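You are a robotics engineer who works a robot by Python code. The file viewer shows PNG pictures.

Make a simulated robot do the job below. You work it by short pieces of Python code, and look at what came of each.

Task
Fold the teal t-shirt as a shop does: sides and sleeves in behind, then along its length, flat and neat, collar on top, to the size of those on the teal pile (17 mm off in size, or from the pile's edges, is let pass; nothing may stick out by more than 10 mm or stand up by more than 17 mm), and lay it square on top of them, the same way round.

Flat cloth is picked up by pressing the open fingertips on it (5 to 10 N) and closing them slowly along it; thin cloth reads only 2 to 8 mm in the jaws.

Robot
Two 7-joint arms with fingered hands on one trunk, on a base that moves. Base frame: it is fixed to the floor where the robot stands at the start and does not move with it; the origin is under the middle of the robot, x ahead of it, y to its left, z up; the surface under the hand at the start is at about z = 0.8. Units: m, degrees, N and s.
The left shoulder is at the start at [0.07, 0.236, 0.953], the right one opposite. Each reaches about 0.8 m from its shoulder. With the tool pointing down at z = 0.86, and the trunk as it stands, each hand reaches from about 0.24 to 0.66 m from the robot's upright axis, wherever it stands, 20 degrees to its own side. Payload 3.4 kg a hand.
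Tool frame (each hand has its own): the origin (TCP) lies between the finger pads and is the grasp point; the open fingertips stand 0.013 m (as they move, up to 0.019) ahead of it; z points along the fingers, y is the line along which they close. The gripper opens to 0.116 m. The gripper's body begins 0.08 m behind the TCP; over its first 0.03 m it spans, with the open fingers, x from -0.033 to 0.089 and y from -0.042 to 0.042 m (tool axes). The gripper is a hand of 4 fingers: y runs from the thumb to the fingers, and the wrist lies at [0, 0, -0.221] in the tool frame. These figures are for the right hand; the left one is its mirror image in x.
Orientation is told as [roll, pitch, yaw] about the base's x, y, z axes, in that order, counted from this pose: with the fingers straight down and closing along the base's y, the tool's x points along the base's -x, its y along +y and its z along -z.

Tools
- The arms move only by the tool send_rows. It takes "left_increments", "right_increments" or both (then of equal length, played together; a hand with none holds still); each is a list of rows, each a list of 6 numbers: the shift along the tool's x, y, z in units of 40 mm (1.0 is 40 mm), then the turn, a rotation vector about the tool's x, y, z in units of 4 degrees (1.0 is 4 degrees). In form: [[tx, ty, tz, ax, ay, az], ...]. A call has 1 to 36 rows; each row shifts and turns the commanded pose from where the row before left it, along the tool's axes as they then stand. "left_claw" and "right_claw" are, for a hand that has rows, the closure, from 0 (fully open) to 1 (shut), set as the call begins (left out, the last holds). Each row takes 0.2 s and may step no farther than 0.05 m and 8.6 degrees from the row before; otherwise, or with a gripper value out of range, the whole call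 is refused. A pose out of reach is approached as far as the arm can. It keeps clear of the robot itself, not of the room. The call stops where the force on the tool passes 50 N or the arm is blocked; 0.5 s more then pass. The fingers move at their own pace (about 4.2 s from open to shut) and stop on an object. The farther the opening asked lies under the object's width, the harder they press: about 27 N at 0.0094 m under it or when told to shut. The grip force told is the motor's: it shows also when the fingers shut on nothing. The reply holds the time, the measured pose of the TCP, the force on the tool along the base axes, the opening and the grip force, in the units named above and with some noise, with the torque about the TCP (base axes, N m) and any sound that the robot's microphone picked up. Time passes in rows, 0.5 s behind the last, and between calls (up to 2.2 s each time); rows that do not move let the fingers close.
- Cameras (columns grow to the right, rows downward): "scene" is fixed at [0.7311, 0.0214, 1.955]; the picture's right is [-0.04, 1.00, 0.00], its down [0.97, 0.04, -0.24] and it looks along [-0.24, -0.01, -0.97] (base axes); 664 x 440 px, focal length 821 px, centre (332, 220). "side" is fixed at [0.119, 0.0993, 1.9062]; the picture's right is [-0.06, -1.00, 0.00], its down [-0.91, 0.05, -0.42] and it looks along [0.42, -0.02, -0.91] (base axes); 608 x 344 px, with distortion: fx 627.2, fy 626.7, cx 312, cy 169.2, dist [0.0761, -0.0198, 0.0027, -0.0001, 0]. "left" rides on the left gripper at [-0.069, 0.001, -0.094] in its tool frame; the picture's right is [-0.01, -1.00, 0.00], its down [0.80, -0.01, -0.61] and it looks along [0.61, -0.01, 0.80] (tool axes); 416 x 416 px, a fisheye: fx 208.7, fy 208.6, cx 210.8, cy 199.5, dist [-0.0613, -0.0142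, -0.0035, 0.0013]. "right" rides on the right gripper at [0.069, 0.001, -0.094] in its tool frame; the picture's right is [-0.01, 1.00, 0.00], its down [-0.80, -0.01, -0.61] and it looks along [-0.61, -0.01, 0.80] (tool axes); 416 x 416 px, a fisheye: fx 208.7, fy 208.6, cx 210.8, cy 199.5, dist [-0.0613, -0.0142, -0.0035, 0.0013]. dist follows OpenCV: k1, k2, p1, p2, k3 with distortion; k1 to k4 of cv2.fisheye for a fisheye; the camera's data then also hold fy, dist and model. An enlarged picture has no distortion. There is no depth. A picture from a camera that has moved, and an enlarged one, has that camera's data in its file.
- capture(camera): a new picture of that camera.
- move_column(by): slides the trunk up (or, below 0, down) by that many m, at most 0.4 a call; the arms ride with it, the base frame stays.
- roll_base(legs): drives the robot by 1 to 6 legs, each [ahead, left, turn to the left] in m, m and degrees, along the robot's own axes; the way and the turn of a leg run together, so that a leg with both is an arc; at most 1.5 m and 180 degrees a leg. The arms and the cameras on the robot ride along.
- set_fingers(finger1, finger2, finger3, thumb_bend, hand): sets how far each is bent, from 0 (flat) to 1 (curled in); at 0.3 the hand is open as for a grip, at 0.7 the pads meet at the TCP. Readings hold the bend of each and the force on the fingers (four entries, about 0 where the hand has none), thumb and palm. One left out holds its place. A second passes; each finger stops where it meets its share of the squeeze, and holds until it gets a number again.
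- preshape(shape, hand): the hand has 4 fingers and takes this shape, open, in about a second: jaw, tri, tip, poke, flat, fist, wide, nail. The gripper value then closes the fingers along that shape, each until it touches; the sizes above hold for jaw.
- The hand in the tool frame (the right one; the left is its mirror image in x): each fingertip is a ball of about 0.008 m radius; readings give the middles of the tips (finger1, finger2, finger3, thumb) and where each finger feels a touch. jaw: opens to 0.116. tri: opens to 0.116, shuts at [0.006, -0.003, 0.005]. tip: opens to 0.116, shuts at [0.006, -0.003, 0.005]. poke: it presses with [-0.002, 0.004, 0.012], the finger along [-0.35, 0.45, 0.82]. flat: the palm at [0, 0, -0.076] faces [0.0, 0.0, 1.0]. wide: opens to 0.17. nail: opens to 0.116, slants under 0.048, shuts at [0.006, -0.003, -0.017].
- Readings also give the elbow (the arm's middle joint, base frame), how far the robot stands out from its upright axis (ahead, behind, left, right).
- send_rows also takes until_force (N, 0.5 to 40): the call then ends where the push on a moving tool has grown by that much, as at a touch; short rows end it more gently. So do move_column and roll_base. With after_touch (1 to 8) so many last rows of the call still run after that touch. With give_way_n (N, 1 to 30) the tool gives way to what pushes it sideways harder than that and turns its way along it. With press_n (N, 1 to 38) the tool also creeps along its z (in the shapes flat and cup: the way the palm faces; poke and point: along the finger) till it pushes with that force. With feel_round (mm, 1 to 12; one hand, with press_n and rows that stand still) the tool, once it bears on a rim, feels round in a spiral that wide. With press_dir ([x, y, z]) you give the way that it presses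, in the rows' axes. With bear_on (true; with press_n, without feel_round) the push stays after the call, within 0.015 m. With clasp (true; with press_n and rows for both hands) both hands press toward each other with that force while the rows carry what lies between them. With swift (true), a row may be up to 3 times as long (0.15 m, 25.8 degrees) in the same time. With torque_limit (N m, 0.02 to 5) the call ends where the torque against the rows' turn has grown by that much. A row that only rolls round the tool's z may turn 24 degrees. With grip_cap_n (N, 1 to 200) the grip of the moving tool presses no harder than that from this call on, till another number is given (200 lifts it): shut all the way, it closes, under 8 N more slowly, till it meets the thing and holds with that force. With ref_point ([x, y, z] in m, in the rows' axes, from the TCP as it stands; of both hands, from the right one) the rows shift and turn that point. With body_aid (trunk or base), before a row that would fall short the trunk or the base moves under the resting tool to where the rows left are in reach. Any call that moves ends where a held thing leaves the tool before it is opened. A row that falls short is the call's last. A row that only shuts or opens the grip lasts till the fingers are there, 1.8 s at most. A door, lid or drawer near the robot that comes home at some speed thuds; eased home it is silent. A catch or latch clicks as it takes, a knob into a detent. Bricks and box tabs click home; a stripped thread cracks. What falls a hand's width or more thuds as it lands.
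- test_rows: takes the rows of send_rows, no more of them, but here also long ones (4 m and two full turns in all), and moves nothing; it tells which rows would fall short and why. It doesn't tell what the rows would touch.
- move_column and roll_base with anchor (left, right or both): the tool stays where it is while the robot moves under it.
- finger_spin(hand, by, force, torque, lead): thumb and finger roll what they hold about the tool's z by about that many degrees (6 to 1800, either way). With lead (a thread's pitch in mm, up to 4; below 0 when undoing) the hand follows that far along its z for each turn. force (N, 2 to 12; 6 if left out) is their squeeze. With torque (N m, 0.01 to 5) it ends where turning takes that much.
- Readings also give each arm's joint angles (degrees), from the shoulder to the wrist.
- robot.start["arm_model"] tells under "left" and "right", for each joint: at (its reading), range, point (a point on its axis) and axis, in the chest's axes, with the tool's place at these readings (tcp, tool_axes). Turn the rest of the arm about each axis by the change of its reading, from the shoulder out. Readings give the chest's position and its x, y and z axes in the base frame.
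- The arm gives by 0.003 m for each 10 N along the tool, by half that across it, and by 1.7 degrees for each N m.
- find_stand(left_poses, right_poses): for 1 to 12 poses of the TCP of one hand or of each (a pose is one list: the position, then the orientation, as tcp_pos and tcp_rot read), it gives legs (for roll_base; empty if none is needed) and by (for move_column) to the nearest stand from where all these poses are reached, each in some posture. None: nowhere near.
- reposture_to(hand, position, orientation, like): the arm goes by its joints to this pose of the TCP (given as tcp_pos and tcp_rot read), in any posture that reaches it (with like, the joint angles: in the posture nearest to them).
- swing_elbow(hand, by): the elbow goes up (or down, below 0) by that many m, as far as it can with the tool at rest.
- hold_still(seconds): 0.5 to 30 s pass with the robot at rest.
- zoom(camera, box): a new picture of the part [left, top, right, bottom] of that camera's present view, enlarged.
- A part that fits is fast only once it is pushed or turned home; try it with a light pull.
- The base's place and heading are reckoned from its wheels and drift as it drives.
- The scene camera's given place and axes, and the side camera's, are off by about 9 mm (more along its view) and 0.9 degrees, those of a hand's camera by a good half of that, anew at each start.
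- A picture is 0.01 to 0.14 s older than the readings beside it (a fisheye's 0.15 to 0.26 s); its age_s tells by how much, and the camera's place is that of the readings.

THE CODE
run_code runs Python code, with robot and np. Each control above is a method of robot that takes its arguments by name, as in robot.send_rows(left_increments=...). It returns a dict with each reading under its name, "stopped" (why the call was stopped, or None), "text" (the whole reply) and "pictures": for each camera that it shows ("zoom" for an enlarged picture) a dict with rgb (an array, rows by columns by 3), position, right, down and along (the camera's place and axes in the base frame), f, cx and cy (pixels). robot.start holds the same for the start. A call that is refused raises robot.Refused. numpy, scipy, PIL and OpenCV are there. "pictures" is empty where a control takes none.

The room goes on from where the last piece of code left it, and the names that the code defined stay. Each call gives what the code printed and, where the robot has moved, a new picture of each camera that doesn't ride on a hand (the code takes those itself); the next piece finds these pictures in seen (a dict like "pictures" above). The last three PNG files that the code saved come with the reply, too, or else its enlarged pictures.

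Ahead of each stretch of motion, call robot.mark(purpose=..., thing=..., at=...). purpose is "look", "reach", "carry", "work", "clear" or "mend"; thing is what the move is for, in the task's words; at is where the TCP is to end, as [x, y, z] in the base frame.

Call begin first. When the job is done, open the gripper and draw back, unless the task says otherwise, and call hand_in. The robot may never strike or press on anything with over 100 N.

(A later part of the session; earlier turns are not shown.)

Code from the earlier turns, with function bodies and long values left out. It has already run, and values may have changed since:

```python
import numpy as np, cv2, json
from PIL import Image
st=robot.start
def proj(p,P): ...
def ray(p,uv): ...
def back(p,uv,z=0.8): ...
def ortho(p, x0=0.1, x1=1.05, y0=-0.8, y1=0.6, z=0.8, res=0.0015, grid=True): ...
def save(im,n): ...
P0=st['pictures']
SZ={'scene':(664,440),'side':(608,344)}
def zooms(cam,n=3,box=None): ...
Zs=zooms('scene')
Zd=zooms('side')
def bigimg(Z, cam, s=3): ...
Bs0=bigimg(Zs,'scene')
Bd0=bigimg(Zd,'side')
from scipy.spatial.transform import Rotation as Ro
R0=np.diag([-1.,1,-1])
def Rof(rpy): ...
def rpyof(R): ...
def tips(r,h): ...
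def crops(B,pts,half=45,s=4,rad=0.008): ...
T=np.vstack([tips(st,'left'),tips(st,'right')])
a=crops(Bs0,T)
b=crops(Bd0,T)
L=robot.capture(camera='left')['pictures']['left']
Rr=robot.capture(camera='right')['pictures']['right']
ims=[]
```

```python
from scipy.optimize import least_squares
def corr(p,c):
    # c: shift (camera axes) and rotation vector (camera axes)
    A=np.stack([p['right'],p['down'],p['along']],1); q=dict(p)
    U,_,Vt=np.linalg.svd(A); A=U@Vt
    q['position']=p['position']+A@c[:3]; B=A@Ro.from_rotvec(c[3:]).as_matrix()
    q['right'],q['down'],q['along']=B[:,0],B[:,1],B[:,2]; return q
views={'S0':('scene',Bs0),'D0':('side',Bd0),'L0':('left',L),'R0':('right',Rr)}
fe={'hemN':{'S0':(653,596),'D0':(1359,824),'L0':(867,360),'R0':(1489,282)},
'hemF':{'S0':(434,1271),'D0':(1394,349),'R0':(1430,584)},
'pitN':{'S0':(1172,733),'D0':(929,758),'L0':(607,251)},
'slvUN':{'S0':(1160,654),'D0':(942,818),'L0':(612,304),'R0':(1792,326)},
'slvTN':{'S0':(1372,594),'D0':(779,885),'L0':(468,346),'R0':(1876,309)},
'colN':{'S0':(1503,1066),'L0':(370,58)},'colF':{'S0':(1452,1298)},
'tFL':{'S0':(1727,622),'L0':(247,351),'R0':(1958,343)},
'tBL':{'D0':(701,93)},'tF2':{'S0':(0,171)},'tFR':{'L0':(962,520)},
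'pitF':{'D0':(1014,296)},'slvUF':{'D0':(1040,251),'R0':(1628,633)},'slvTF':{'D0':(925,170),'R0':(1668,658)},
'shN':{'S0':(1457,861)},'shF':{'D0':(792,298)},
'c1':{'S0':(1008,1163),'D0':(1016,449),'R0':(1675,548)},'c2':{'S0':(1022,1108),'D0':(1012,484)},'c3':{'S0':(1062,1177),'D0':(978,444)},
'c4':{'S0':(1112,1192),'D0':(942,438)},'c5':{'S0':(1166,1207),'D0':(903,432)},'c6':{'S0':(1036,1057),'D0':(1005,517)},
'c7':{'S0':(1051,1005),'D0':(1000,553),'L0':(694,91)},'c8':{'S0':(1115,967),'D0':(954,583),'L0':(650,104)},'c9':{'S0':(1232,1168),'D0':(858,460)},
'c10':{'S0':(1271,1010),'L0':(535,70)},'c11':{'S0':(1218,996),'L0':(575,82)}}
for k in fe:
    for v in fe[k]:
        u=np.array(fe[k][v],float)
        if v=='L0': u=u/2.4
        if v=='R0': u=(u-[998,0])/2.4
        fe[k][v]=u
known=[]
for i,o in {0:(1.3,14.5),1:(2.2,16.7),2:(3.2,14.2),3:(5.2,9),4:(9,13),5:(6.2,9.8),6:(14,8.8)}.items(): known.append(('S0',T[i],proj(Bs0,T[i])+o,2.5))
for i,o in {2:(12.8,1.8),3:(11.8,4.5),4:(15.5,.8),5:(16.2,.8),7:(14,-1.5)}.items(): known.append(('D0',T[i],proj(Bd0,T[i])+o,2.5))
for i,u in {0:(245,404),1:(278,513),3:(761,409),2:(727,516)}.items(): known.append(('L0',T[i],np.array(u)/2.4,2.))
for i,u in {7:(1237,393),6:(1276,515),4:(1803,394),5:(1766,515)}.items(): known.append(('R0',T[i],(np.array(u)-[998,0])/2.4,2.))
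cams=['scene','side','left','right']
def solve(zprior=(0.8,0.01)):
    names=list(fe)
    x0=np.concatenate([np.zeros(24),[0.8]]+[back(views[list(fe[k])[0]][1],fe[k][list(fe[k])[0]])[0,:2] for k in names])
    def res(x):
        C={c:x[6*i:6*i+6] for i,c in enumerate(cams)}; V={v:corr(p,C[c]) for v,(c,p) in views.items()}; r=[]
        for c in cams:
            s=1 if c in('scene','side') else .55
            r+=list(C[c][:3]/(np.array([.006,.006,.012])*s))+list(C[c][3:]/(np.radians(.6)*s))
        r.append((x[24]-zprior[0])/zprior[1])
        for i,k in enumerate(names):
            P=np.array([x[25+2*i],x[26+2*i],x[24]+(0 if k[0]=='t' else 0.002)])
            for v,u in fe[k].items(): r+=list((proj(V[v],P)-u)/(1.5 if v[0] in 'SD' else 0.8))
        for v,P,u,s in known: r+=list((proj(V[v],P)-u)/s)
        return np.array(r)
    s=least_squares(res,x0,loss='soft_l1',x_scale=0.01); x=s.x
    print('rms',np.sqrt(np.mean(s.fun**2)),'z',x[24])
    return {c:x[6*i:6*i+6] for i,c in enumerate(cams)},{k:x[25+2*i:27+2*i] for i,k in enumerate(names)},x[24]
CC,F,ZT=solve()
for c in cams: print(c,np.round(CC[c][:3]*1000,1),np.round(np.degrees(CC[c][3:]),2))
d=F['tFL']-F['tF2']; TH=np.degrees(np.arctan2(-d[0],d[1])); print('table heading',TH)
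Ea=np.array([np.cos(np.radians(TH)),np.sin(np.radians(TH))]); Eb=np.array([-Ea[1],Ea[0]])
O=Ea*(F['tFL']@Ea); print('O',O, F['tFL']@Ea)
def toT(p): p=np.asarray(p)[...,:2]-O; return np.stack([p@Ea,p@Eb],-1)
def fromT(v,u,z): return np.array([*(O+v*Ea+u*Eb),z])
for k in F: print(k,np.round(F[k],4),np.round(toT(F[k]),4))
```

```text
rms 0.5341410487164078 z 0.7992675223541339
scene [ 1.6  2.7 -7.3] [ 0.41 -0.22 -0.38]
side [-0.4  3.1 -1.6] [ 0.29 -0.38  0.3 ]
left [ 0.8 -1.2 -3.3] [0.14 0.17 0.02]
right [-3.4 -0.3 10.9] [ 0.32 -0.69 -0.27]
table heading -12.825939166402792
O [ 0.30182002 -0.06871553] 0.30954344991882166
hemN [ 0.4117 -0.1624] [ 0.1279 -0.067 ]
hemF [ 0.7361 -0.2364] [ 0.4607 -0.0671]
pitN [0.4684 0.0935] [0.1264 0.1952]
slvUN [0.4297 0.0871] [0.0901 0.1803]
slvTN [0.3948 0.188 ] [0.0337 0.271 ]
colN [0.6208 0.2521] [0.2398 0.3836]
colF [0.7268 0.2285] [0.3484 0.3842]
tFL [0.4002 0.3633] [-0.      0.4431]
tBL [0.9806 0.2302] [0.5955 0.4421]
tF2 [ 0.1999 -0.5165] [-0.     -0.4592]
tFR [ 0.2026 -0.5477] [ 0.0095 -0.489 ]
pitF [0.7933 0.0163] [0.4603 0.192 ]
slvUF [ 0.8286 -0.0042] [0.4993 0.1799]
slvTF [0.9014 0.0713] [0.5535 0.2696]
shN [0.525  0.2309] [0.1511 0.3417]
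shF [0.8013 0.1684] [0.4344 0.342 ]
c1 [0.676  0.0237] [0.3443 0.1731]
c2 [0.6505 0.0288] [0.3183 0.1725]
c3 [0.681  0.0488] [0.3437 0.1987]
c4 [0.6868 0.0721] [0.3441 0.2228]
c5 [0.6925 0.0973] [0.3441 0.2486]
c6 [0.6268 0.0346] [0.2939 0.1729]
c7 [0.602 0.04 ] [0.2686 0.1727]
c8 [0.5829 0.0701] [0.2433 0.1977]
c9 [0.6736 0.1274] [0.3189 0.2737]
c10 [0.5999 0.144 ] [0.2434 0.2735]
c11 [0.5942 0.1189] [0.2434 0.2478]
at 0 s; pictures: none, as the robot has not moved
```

```python
def cal(p,cam): return corr(p,CC[cam])
def orthoT(p,v0=-0.05,v1=0.65,u0=-0.62,u1=0.5,z=0.802,res=0.0007,grid=0.05,alpha=.25):
    vs=v1-(np.arange(int((v1-v0)/res))+.5)*res; us=u1-(np.arange(int((u1-u0)/res))+.5)*res
    U,V=np.meshgrid(us,vs); XY=O+V[...,None]*Ea+U[...,None]*Eb
    P=np.concatenate([XY,np.full(U.shape+(1,),z)],-1)
    uv=proj(p,P).astype(np.float32)
    im=cv2.remap(np.ascontiguousarray(p['rgb']),uv[...,0]-0.5,uv[...,1]-0.5,cv2.INTER_CUBIC)
    if grid:
        ov=im.copy()
        for x in np.arange(np.ceil(v0/grid)*grid,v1,grid):
            r=int(round((v1-x)/res-.5)); cv2.line(ov,(0,r),(im.shape[1],r),(255,255,255),1)
        for y in np.arange(np.ceil(u0/grid)*grid,u1,grid):
            c=int(round((u1-y)/res-.5)); cv2.line(ov,(c,0),(c,im.shape[0]),(255,255,255),1)
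        im=cv2.addWeighted(ov,alpha,im,1-alpha,0)
        for x in np.arange(np.ceil(v0/grid)*grid,v1,grid): cv2.putText(im,'%.2f'%x,(2,int((v1-x)/res)-2),0,0.42,(255,255,0),1)
        for y in np.arange(np.ceil(u0/grid)*grid,u1,grid): cv2.putText(im,'%.2f'%y,(int((u1-y)/res)+2,12),0,0.42,(255,255,0),1)
    return im
S0=cal(Bs0,'scene'); D0=cal(Bd0,'side'); Rc=cal(Rr,'right')
# pile print corners, scene vs side, for its height
def tri(obs):
    A=np.zeros((3,3)); b=np.zeros(3)
    for p,u in obs:
        d=ray(p,u)[0]; d/=np.linalg.norm(d); M=np.eye(3)-np.outer(d,d); A+=M; b+=M@p['position']
    return np.linalg.solve(A,b)
for a,b in [((160,1066),(1700,470)),((402,1012),(1462,437)),((392,1071),(1460,438)),((371,1196),(1450,362)),((316,1110),(1502,405))][2:]:
    P=tri([(S0,a),(D0,b)]); print(np.round(toT(P),4),P[2])
kw=dict(v0=0.2,v1=0.52,u0=-0.38,u1=-0.04,res=0.0005,grid=0.02,z=0.825)
save(np.hstack([orthoT(S0,**kw),orthoT(D0,**kw),orthoT(Rc,**kw)]),'pile.png')
save(orthoT(Rc,v0=-0.35,res=0.001,u0=-0.8,grid=.1),'rc.png')
zz=robot.zoom(camera='right',box=[80,140,200,260])['pictures']['zoom']; save(cv2.resize(zz['rgb'],None,fx=2,fy=2,interpolation=cv2.INTER_CUBIC),'pz.png')
```

```text
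[ 0.3809 -0.1069] 0.8340894713992231
[ 0.4359 -0.0978] 0.8341435638721388
[ 0.4065 -0.132 ] 0.8392253020064182
at 0 s; pictures: rc.png, pz.png
```

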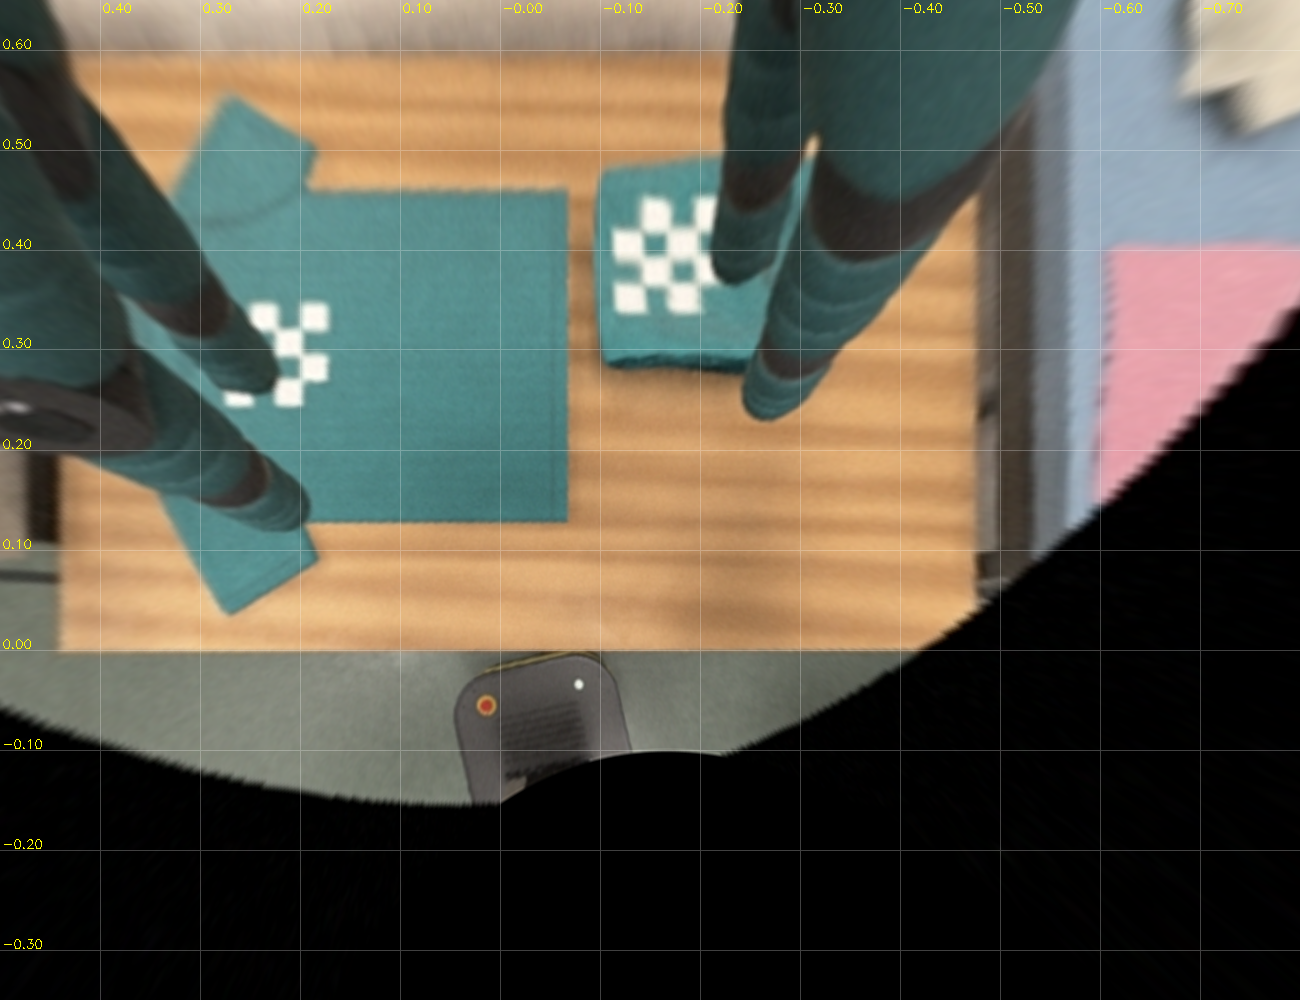

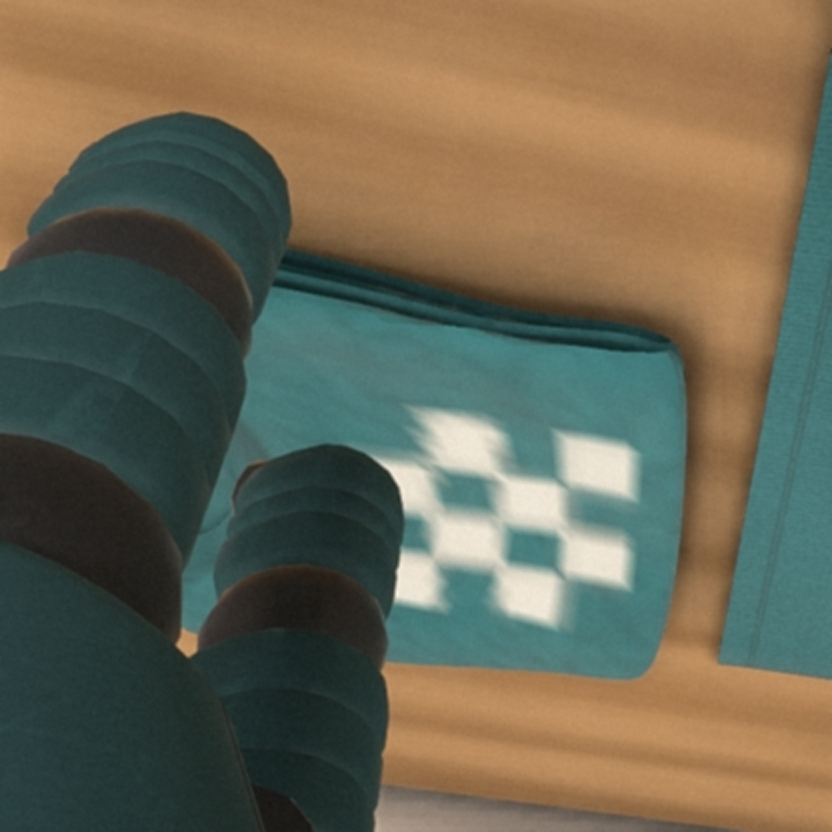

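View /workdir/runs/start0/pile.png

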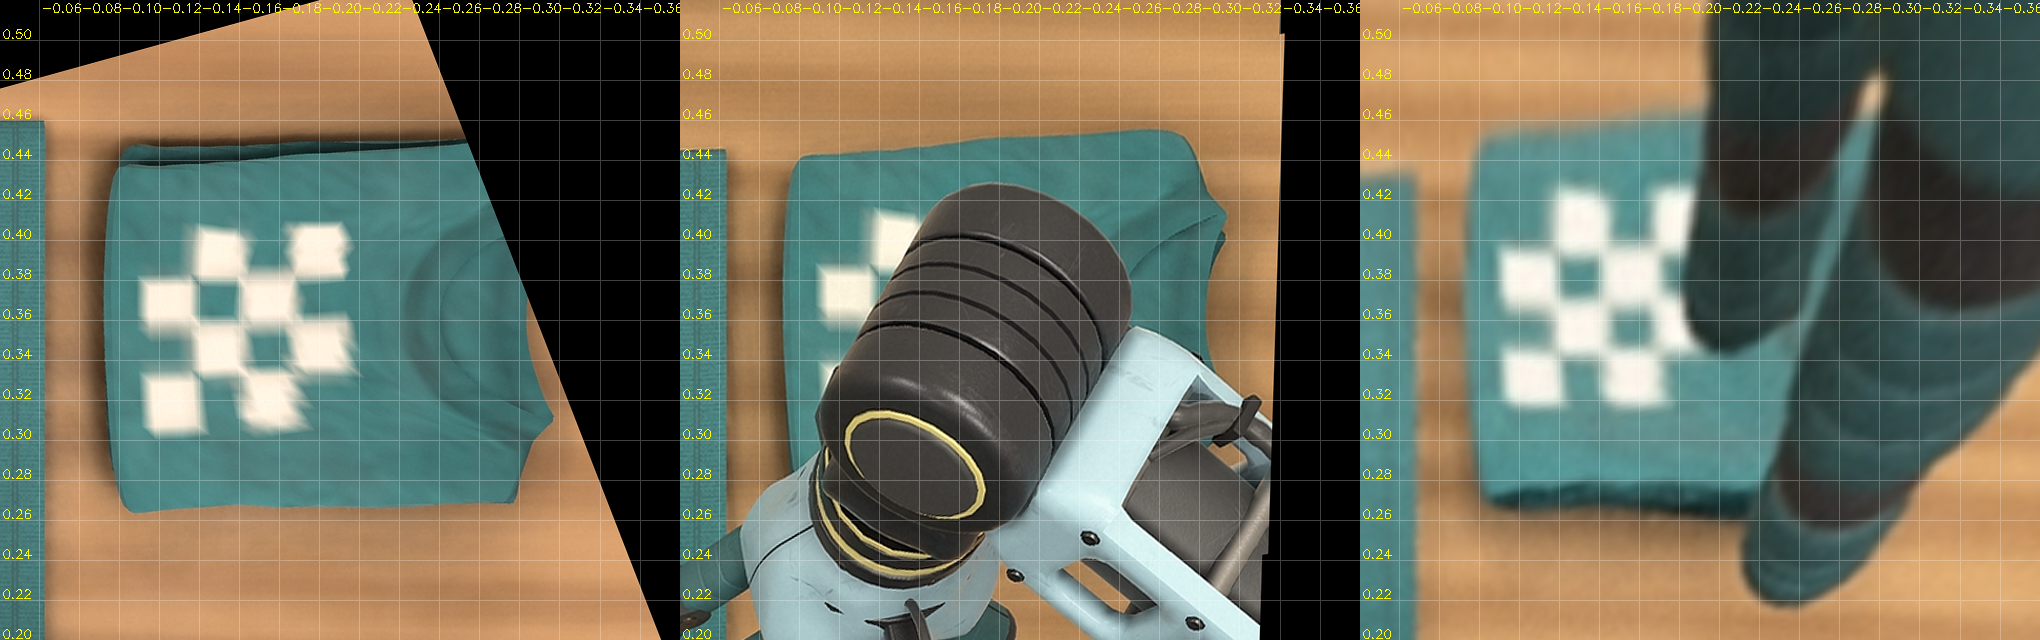

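```python
AM=st['arm_model']
def fk(h,q):
    m=AM[h]; R=np.eye(3); t=np.zeros(3); pts=[]
    for p,a,q0,qq in zip(m['point'],m['axis'],m['at'],q):
        p=np.array(p); a=np.array(a); a=a/np.linalg.norm(a)
        pts.append(R@p+t); r=Ro.from_rotvec(a*np.radians(qq-q0)).as_matrix()
        t=R@(p-r@p)+t; R=R@r
    return R@np.array(m['tcp'])+t, R@np.array(m['tool_axes']).T, np.array(pts)
for h in('left','right'):
    p,R,pts=fk(h,AM[h]['at']); print(h,np.linalg.norm(pts[3]-pts[1]),np.linalg.norm(pts[5]-pts[3]))
# chest front, table leg
for z in (0.8,0.9,1.0,1.1): print('chest front if z',z,back(S0,(1030,82),z)[0])
Lc=cal(L,'left')
print('estop',tri([(S0,(1173,460)),(Rc,((1658-998)/2.4,90/2.4))]))
print('base front',back(Rc,[((1600-998)/2.4,122/2.4),((1470-998)/2.4,60/2.4),((1702-998)/2.4,70/2.4)],0.15))
for z in (0.7,0.5,0.3,0.0): print(z,np.round(toT(back(D0,[(553,920),(632,935),(640,1025),(700,1025)],z)),3).tolist())
def RT(yaw=0,tv=0,tu=0):
    # tool down, yaw from the table's axes; tv: wrist leans toward +v, tu: wrist leans toward +u (degrees)
    A=np.array([[*Ea,0],[*Eb,0],[0,0,1]]).T
    return A@Ro.from_rotvec(np.radians([-tu,tv,0])).as_matrix()@Ro.from_euler('z',yaw,degrees=True).as_matrix()@R0
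def pose(v,u,z,**k): return list(fromT(v,u,z))+list(rpyof(RT(**k)))
lp=[pose(.384,.335,.815,yaw=90),pose(.42,.335,1.18,yaw=90,tv=-35),pose(.07,.335,.825,yaw=90,tv=-35),pose(.41,.27,.815,yaw=90)]
rp=[pose(.384,-.04,.815,yaw=90),pose(.42,-.04,1.18,yaw=90,tv=-35),pose(.07,-.04,.825,yaw=90,tv=-35),pose(.32,-.04,.815,yaw=90)]
print(robot.find_stand(left_poses=lp,right_poses=rp)['text'])
```

```text
left 0.27506077510252164 0.3048200944819747
right 0.2750107997879356 0.3048384162142298
chest front if z 0.8 [0.12607464 0.01030315 0.8       ]
chest front if z 0.9 [0.17854108 0.0114128  0.9       ]
chest front if z 1.0 [0.23100751 0.01252246 1.        ]
chest front if z 1.1 [0.28347394 0.01363211 1.1       ]
estop [0.13632227 0.12143369 0.24367359]
base front [[ 0.21792411  0.02789454  0.15      ]
 [ 0.07214794 -0.22112493  0.15      ]
 [ 0.03625616  0.24864297  0.15      ]]
0.7 [[0.011, 0.422], [0.01, 0.369], [-0.044, 0.351], [-0.038, 0.314]]
0.5 [[0.049, 0.471], [0.048, 0.41], [-0.015, 0.389], [-0.008, 0.346]]
0.3 [[0.088, 0.521], [0.086, 0.451], [0.014, 0.427], [0.022, 0.377]]
0.0 [[0.145, 0.595], [0.143, 0.512], [0.058, 0.483], [0.067, 0.425]]
legs: [[0.225, 0.0, 0.0], [0.0, 0.0, -15.0]]
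by: 0.3
at 0 s; pictures: scene, side
```

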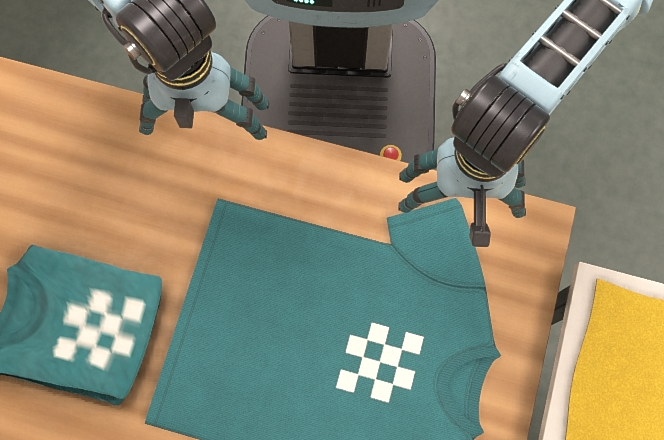

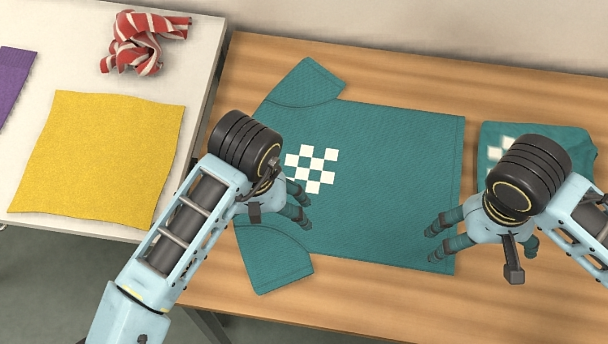

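```python
def cur(r,h): return np.array(r[h+'_tcp_pos']),Rof(r[h+'_tcp_rot'])
def rows_of(start,poses):
    p,R=start; out=[]
    for q,S in poses:
        out.append([float(x) for x in list(R.T@(q-p)/0.04)+list(np.degrees(Ro.from_matrix(R.T@S).as_rotvec())/4)]); p,R=q,S
    return out
def PT(v,u,z,**k): return (fromT(v,u,z),RT(**k))
def rel(P,rv,ru,rh,dz,now=(0,0,0)):
    # the pose as it would be, seen from the robot's present stand
    b=fromT(rv,ru,dz); Rz=Ro.from_euler('z',now[2]-(TH+rh),degrees=True).as_matrix()
    return (Rz@(P[0]-b)+np.array([now[0],now[1],0]),Rz@P[1])
def test(lp,rp,stand,r=None,now=(0,0,0)):
    r=r or st; kw={}
    if lp: kw['left_increments']=rows_of(cur(r,'left'),[rel(P,*stand,now=now) for P in lp])
    if rp: kw['right_increments']=rows_of(cur(r,'right'),[rel(P,*stand,now=now) for P in rp])
    return robot.test_rows(**kw)
def s1(u,ve,te):
    return [PT(.36,u,.95,yaw=90),PT(.384,u,.815,yaw=90),PT(.40,u,1.0,yaw=90,tv=-15),PT(ve+.37,u,1.18,yaw=90,tv=-35),PT(ve+.18,u,1.0,yaw=90,tv=-35),PT(ve+.09,u,.91,yaw=90,tv=-te),PT(ve,u,.825,yaw=90,tv=-te),PT(ve-.02,u,.87,yaw=90,tv=-te)]
for stand in [(-.2,.147,0,.2),(-.2,.147,0,.28),(-.23,.147,0,.2)]:
  for ve,te in [(.08,30),(.11,30)]:
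    t=test(s1(.335,ve,te),s1(-.04,ve,te),stand); print(stand,ve,te,t['text'],'\n')
```

```text
(-0.2, 0.147, 0, 0.2) 0.08 30 left hand would fall short: row 6, 7, 8 (row 6: joint 4 at its end (1 is at the shoulder); short by 0.071 m and 3.0 degrees; the last pose is in reach with the trunk moved by 0.15 m; with body_aid the robot looks for a place from which the rows are in reach)
right hand would fall short: row 6, 7, 8 (row 6: joint 4 at its end (1 is at the shoulder); short by 0.07 m and 3.0 degrees; the last pose is in reach with the trunk moved by 0.15 m; with body_aid the robot looks for a place from which the rows are in reach)
left fingertips at the last pose, as now bent (base frame): [[0.205, 0.207, 0.633], [0.205, 0.169, 0.633], [0.319, 0.169, 0.699], [0.319, 0.207, 0.699]]
right fingertips at the last pose, as now bent (base frame): [[0.204, -0.206, 0.633], [0.204, -0.168, 0.633], [0.319, -0.168, 0.699], [0.319, -0.206, 0.699]] 

(-0.2, 0.147, 0, 0.2) 0.11 30 left hand would fall short: row 6, 7, 8 (row 6: joint 4 at its end (1 is at the shoulder); short by 0.011 m and 0.0 degrees; the last pose is in reach with the trunk moved by 0.15 m; with body_aid the robot looks for a place from which the rows are in reach)
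right hand would fall short: row 6, 7, 8 (row 6: joint 4 at its end (1 is at the shoulder); short by 0.011 m and 0.0 degrees; the last pose is in reach with the trunk moved by 0.15 m; with body_aid the robot looks for a place from which the rows are in reach)
left fingertips at the last pose, as now bent (base frame): [[0.235, 0.207, 0.633], [0.235, 0.169, 0.633], [0.349, 0.169, 0.699], [0.349, 0.207, 0.699]]
right fingertips at the last pose, as now bent (base frame): [[0.234, -0.206, 0.633], [0.234, -0.168, 0.633], [0.349, -0.168, 0.699], [0.349, -0.206, 0.699]] 

(-0.2, 0.147, 0, 0.28) 0.08 30 left hand would fall short: row 7, 8 (row 7: joint 4 at its end (1 is at the shoulder); short by 0.114 m and 0.0 degrees; the last pose is in reach with the trunk moved by 0.05 m; with body_aid the robot looks for a place from which the rows are in reach)
right hand would fall short: row 7, 8 (row 7: joint 4 at its end (1 is at the shoulder); short by 0.114 m and 0.0 degrees; the last pose is in reach with the trunk moved by 0.05 m; with body_aid the robot looks for a place from which the rows are in reach)
left fingertips at the last pose, as now bent (base frame): [[0.205, 0.207, 0.553], [0.205, 0.169, 0.553], [0.319, 0.169, 0.619], [0.319, 0.207, 0.619]]
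right fingertips at the last pose, as now bent (base frame): [[0.204, -0.206, 0.553], [0.204, -0.168, 0.553], [0.319, -0.168, 0.619], [0.319, -0.206, 0.619]] 

(-0.2, 0.147, 0, 0.28) 0.11 30 left hand would fall short: row 7, 8 (row 7: joint 3, 5 at its end (1 is at the shoulder); short by 0.039 m and 0.0 degrees; the last pose is in reach with the trunk moved by 0.05 m; with body_aid the robot looks for a place from which the rows are in reach)
right hand would fall short: row 8 (row 8: joint 4 at its end (1 is at the shoulder); short by 0.028 m and 0.0 degrees; the last pose is in reach with the trunk moved by 0.05 m; with body_aid the robot looks for a place from which the rows are in reach)
left fingertips at the last pose, as now bent (base frame): [[0.235, 0.207, 0.553], [0.235, 0.169, 0.553], [0.349, 0.169, 0.619], [0.349, 0.207, 0.619]]
right fingertips at the last pose, as now bent (base frame): [[0.234, -0.206, 0.553], [0.234, -0.168, 0.553], [0.349, -0.168, 0.619], [0.349, -0.206, 0.619]] 

(-0.23, 0.147, 0, 0.2) 0.08 30 left hand would fall short: row 6, 7, 8 (row 6: joint 4 at its end (1 is at the shoulder); short by 0.011 m and 0.0 degrees; the last pose is in reach with the trunk moved by 0.15 m; with body_aid the robot looks for a place from which the rows are in reach)
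right hand would fall short: row 6, 7, 8 (row 6: joint 4 at its end (1 is at the shoulder); short by 0.011 m and 0.0 degrees; the last pose is in reach with the trunk moved by 0.15 m; with body_aid the robot looks for a place from which the rows are in reach)
left fingertips at the last pose, as now bent (base frame): [[0.235, 0.207, 0.633], [0.235, 0.169, 0.633], [0.349, 0.169, 0.699], [0.349, 0.207, 0.699]]
right fingertips at the last pose, as now bent (base frame): [[0.234, -0.206, 0.633], [0.234, -0.168, 0.633], [0.349, -0.168, 0.699], [0.349, -0.206, 0.699]] 

(-0.23, 0.147, 0, 0.2) 0.11 30 left hand would fall short: row 7, 8 (row 7: joint 4 at its end (1 is at the shoulder); short by 0.073 m and 0.0 degrees; the last pose is in reach with the trunk moved by 0.1 m; with body_aid the robot looks for a place from which the rows are in reach)
right hand would fall short: row 7, 8 (row 7: joint 4 at its end (1 is at the shoulder); short by 0.073 m and 0.0 degrees; the last pose is in reach with the trunk moved by 0.1 m; with body_aid the robot looks for a place from which the rows are in reach)
left fingertips at the last pose, as now bent (base frame): [[0.265, 0.207, 0.633], [0.265, 0.169, 0.633], [0.379, 0.169, 0.699], [0.379, 0.207, 0.699]]
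right fingertips at the last pose, as now bent (base frame): [[0.264, -0.206, 0.633], [0.264, -0.168, 0.633], [0.379, -0.168, 0.699], [0.379, -0.206, 0.699]]
at 0 s; pictures: scene, side
```

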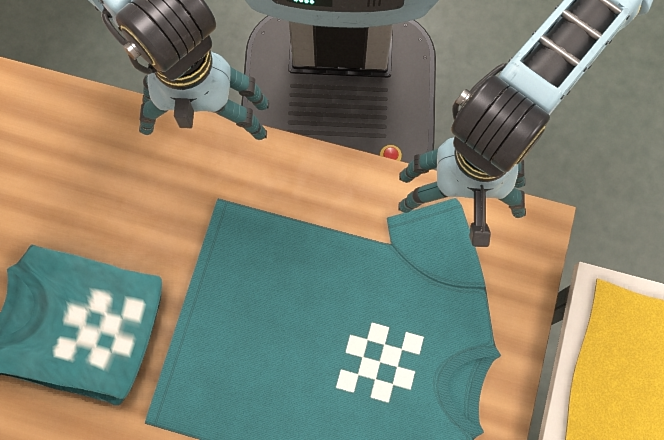

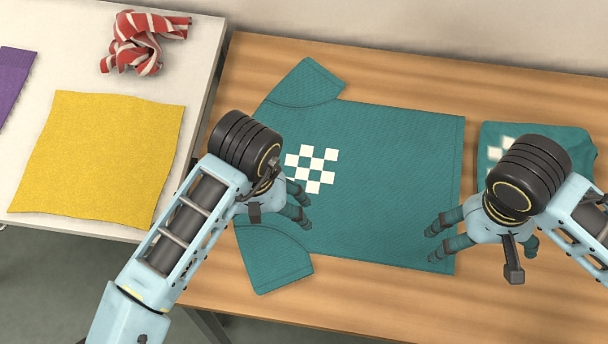

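```python
LOG=[]
def show(r,extra=()):
    LOG.append(r); print('t',r.get('t'),'stopped:',r['stopped'])
    for h in('left','right'):
        p=np.array(r[h+'_tcp_pos']); print(' ',h,'T',np.round(toT(true_p(p)),4),'z',p[2],'rot',r[h+'_tcp_rot'],'F',r[h+'_contact_force'],'w',r[h+'_width'],'g',r[h+'_grasp_force'],*[ (e,r[h+'_'+e]) for e in extra])
    return r
DR=np.zeros(3)  # true = Rz(DR[2]) * told + DR[:2]
def true_p(p):
    p=np.array(p,float); c,s=np.cos(DR[2]),np.sin(DR[2]); q=p.copy(); q[...,0]=c*p[...,0]-s*p[...,1]+DR[0]; q[...,1]=s*p[...,0]+c*p[...,1]+DR[1]; return q
def told(P):
    Rz=Ro.from_euler('z',-DR[2]).as_matrix(); return (Rz@(P[0]-np.array([DR[0],DR[1],0])),Rz@P[1])
def leg_to(now,v,u,hd):
    b=told((fromT(v,u,0),np.eye(3)))[0][:2]-np.array(now[:2]); th=np.radians(TH+hd-np.degrees(DR[2])-now[2])
    a=-(np.radians(now[2])+th/2); d=np.array([[np.cos(a),-np.sin(a)],[np.sin(a),np.cos(a)]])@b/np.sinc(th/2/np.pi)
    return [float(d[0]),float(d[1]),float(np.degrees(th))]
robot.mark(purpose='reach',thing='teal t-shirt',at=[float(x) for x in fromT(.385,.335,.815)])
r=show(robot.move_column(by=0.28,anchor='both'),['joint angles'])
lg=leg_to((0,0,0),-0.205,0.147,0); print(lg)
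r=show(robot.roll_base(legs=[lg]),['joint angles']); print(r['text'])
```

```text
t 4.6 stopped: None
  left T [0.0986 0.2591] z 1.0341 rot [0.0, 0.1, 0.0] F [0.0, 0.0, 0.3] w 0.1158 g 0.0 ('joint angles', [136.0, 28.7, -142.1, 106.8, -54.1, 59.6, -40.7])
  right T [ 0.0982 -0.0549] z 1.0679 rot [-0.1, 0.0, 0.1] F [-0.1, 0.2, -0.6] w 0.1158 g 0.0 ('joint angles', [144.0, 34.7, -136.6, 122.1, 124.2, -63.4, -29.2])
[0.1205598529258843, 0.13468434683093736, -12.825939166402792]
t 7.0 stopped: None
  left T [0.2496 0.3084] z 1.0346 rot [0.0, 0.1, -12.6] F [0.2, -0.4, 0.2] w 0.1158 g 0.0 ('joint angles', [136.0, 28.8, -142.2, 106.9, -54.1, 59.6, -40.7])
  right T [0.1804 0.0017] z 1.0685 rot [0.0, -0.1, -12.5] F [-0.5, -0.5, -0.3] w 0.1158 g 0.0 ('joint angles', [144.1, 34.7, -136.6, 122.2, 124.3, -63.4, -29.2])
t: 7.0
left_tcp_pos: [0.6137, 0.1766, 1.0346]
left_tcp_rot: [0.0, 0.1, -12.6]
left_contact_force: [0.2, -0.4, 0.2]
left_wrist_torque: [0.06, 0.04, 0.0]
left_width: 0.1158
left_grasp_force: 0.0
left_shape: jaw
left_bend: [0.3, 0.3, 0.3, 0.3]
left_finger forces: [0.0, 0.1, 0.0, 0.0, 0.0, 0.0]
left_fingertips: [[-0.0186, 0.0663, 0.0052], [0.0192, 0.066, 0.0048], [0.0189, -0.0654, 0.0048], [-0.0199, -0.0662, 0.0058]]
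left_joint angles: [136.0, 28.8, -142.2, 106.9, -54.1, 59.6, -40.7]
left_elbow: [0.464, 0.405, 1.396]
right_tcp_pos: [0.4781, -0.1071, 1.0685]
right_tcp_rot: [0.0, -0.1, -12.5]
right_contact_force: [-0.5, -0.5, -0.3]
right_wrist_torque: [0.07, -0.09, -0.01]
right_width: 0.1158
right_grasp_force: 0.0
right_shape: jaw
right_bend: [0.3, 0.3, 0.3, 0.3]
right_finger forces: [0.1, 0.0, 0.0, 0.0, 0.0, 0.0]
right_fingertips: [[0.0186, 0.0661, 0.0046], [-0.0192, 0.0665, 0.0058], [-0.0188, -0.0659, 0.005], [0.0193, -0.0657, 0.0051]]
right_joint angles: [144.1, 34.7, -136.6, 122.2, 124.3, -63.4, -29.2]
right_elbow: [0.272, -0.298, 1.412]
trunk travel left (down, up): [-0.739, 0.201]
robot x, y, heading: [0.135, 0.1177, -12.6]
stands out: [0.55, 0.26, 0.43, 0.45]
chest position: [0.1368, 0.117, 1.2326]
chest axes: [[0.9758, -0.2187, -0.0019], [0.2187, 0.9758, 0.0004], [0.0017, -0.0008, 1.0]]
at 7 s; pictures: scene, side
```

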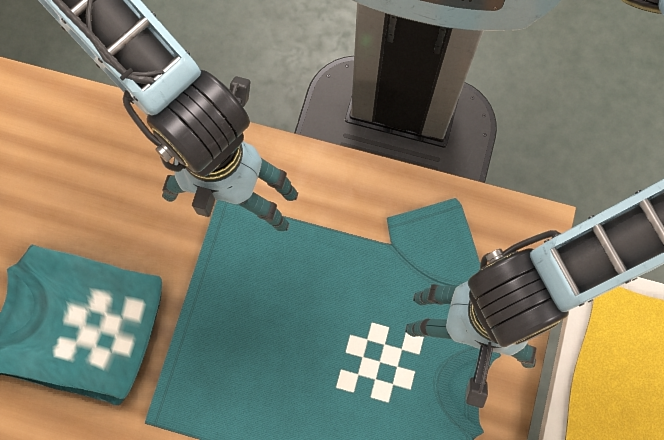

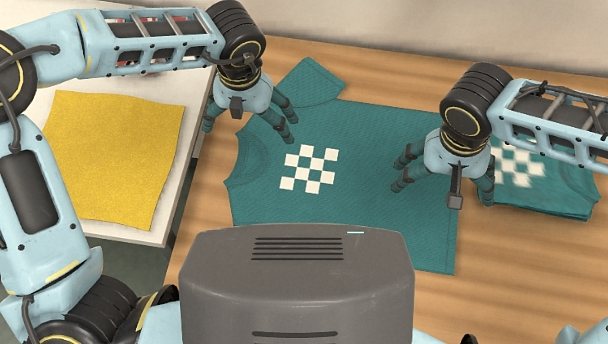

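```python
def zat(cam,P,half=0.03):
    p=cal(P0[cam],cam); uv=proj(p,P); h=half*p['f']/((P-p['position'])@p['along']); W,H=SZ[cam]
    bx=[int(max(0,uv[0]-h*W/H)),int(max(0,uv[1]-h)),int(min(W,uv[0]+h*W/H)),int(min(H,uv[1]+h))]
    return cal(robot.zoom(camera=cam,box=bx)['pictures']['zoom'],cam)
def tipcheck(r,name='tc.png',half=0.085):
    rows=[];keep={}
    for cam in('scene','side'):
        ims=[]
        for h in('right','left') if cam=='scene' else ('left','right'):
            z=zat(cam,true_p(r[h+'_tcp_pos']),half); im=cv2.resize(z['rgb'],None,fx=1.5,fy=1.5,interpolation=cv2.INTER_CUBIC); keep[cam,h]=z
            for i,P in enumerate(true_p(tips(r,h))):
                q=proj(z,P)*1.5; cv2.circle(im,(int(q[0]),int(q[1])),int(1.5*.008*z['f']/((P-z['position'])@z['along'])),(255,0,0),1); cv2.putText(im,str(i),(int(q[0])-3,int(q[1])+3),0,.35,(255,255,0),1)
            o=np.zeros((660,1000,3),np.uint8); o[:min(660,im.shape[0]),:min(1000,im.shape[1])]=im[:660,:1000]; ims.append(o)
        rows.append(np.hstack(ims))
    save(np.vstack(rows),name); return keep
K1=tipcheck(r); r1=r
L1=robot.capture(camera='left')['pictures']['left']; R1=robot.capture(camera='right')['pictures']['right']
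ims=[]
for p,c in((L1,'left'),(R1,'right')):
    im=cv2.resize(p['rgb'],None,fx=2.4,fy=2.4,interpolation=cv2.INTER_CUBIC); q=cal(p,c)
    for k in F:
        u=proj(q,np.array([*F[k],0.801]))*2.4; cv2.circle(im,(int(u[0]),int(u[1])),3,(255,0,0),1)
    ims.append(im)
save(np.hstack(ims),'h1.png')
Bd1=cal(bigimg(zooms('side',1,(440,100,608,240)),'side'),'side')
save(orthoT(Bd1,v0=0.2,v1=0.52,u0=-0.38,u1=-0.04,res=0.0004,grid=0.02,z=0.83),'pile2.png')
```

```text
at 7 s; pictures: tc.png, h1.png, pile2.png
```

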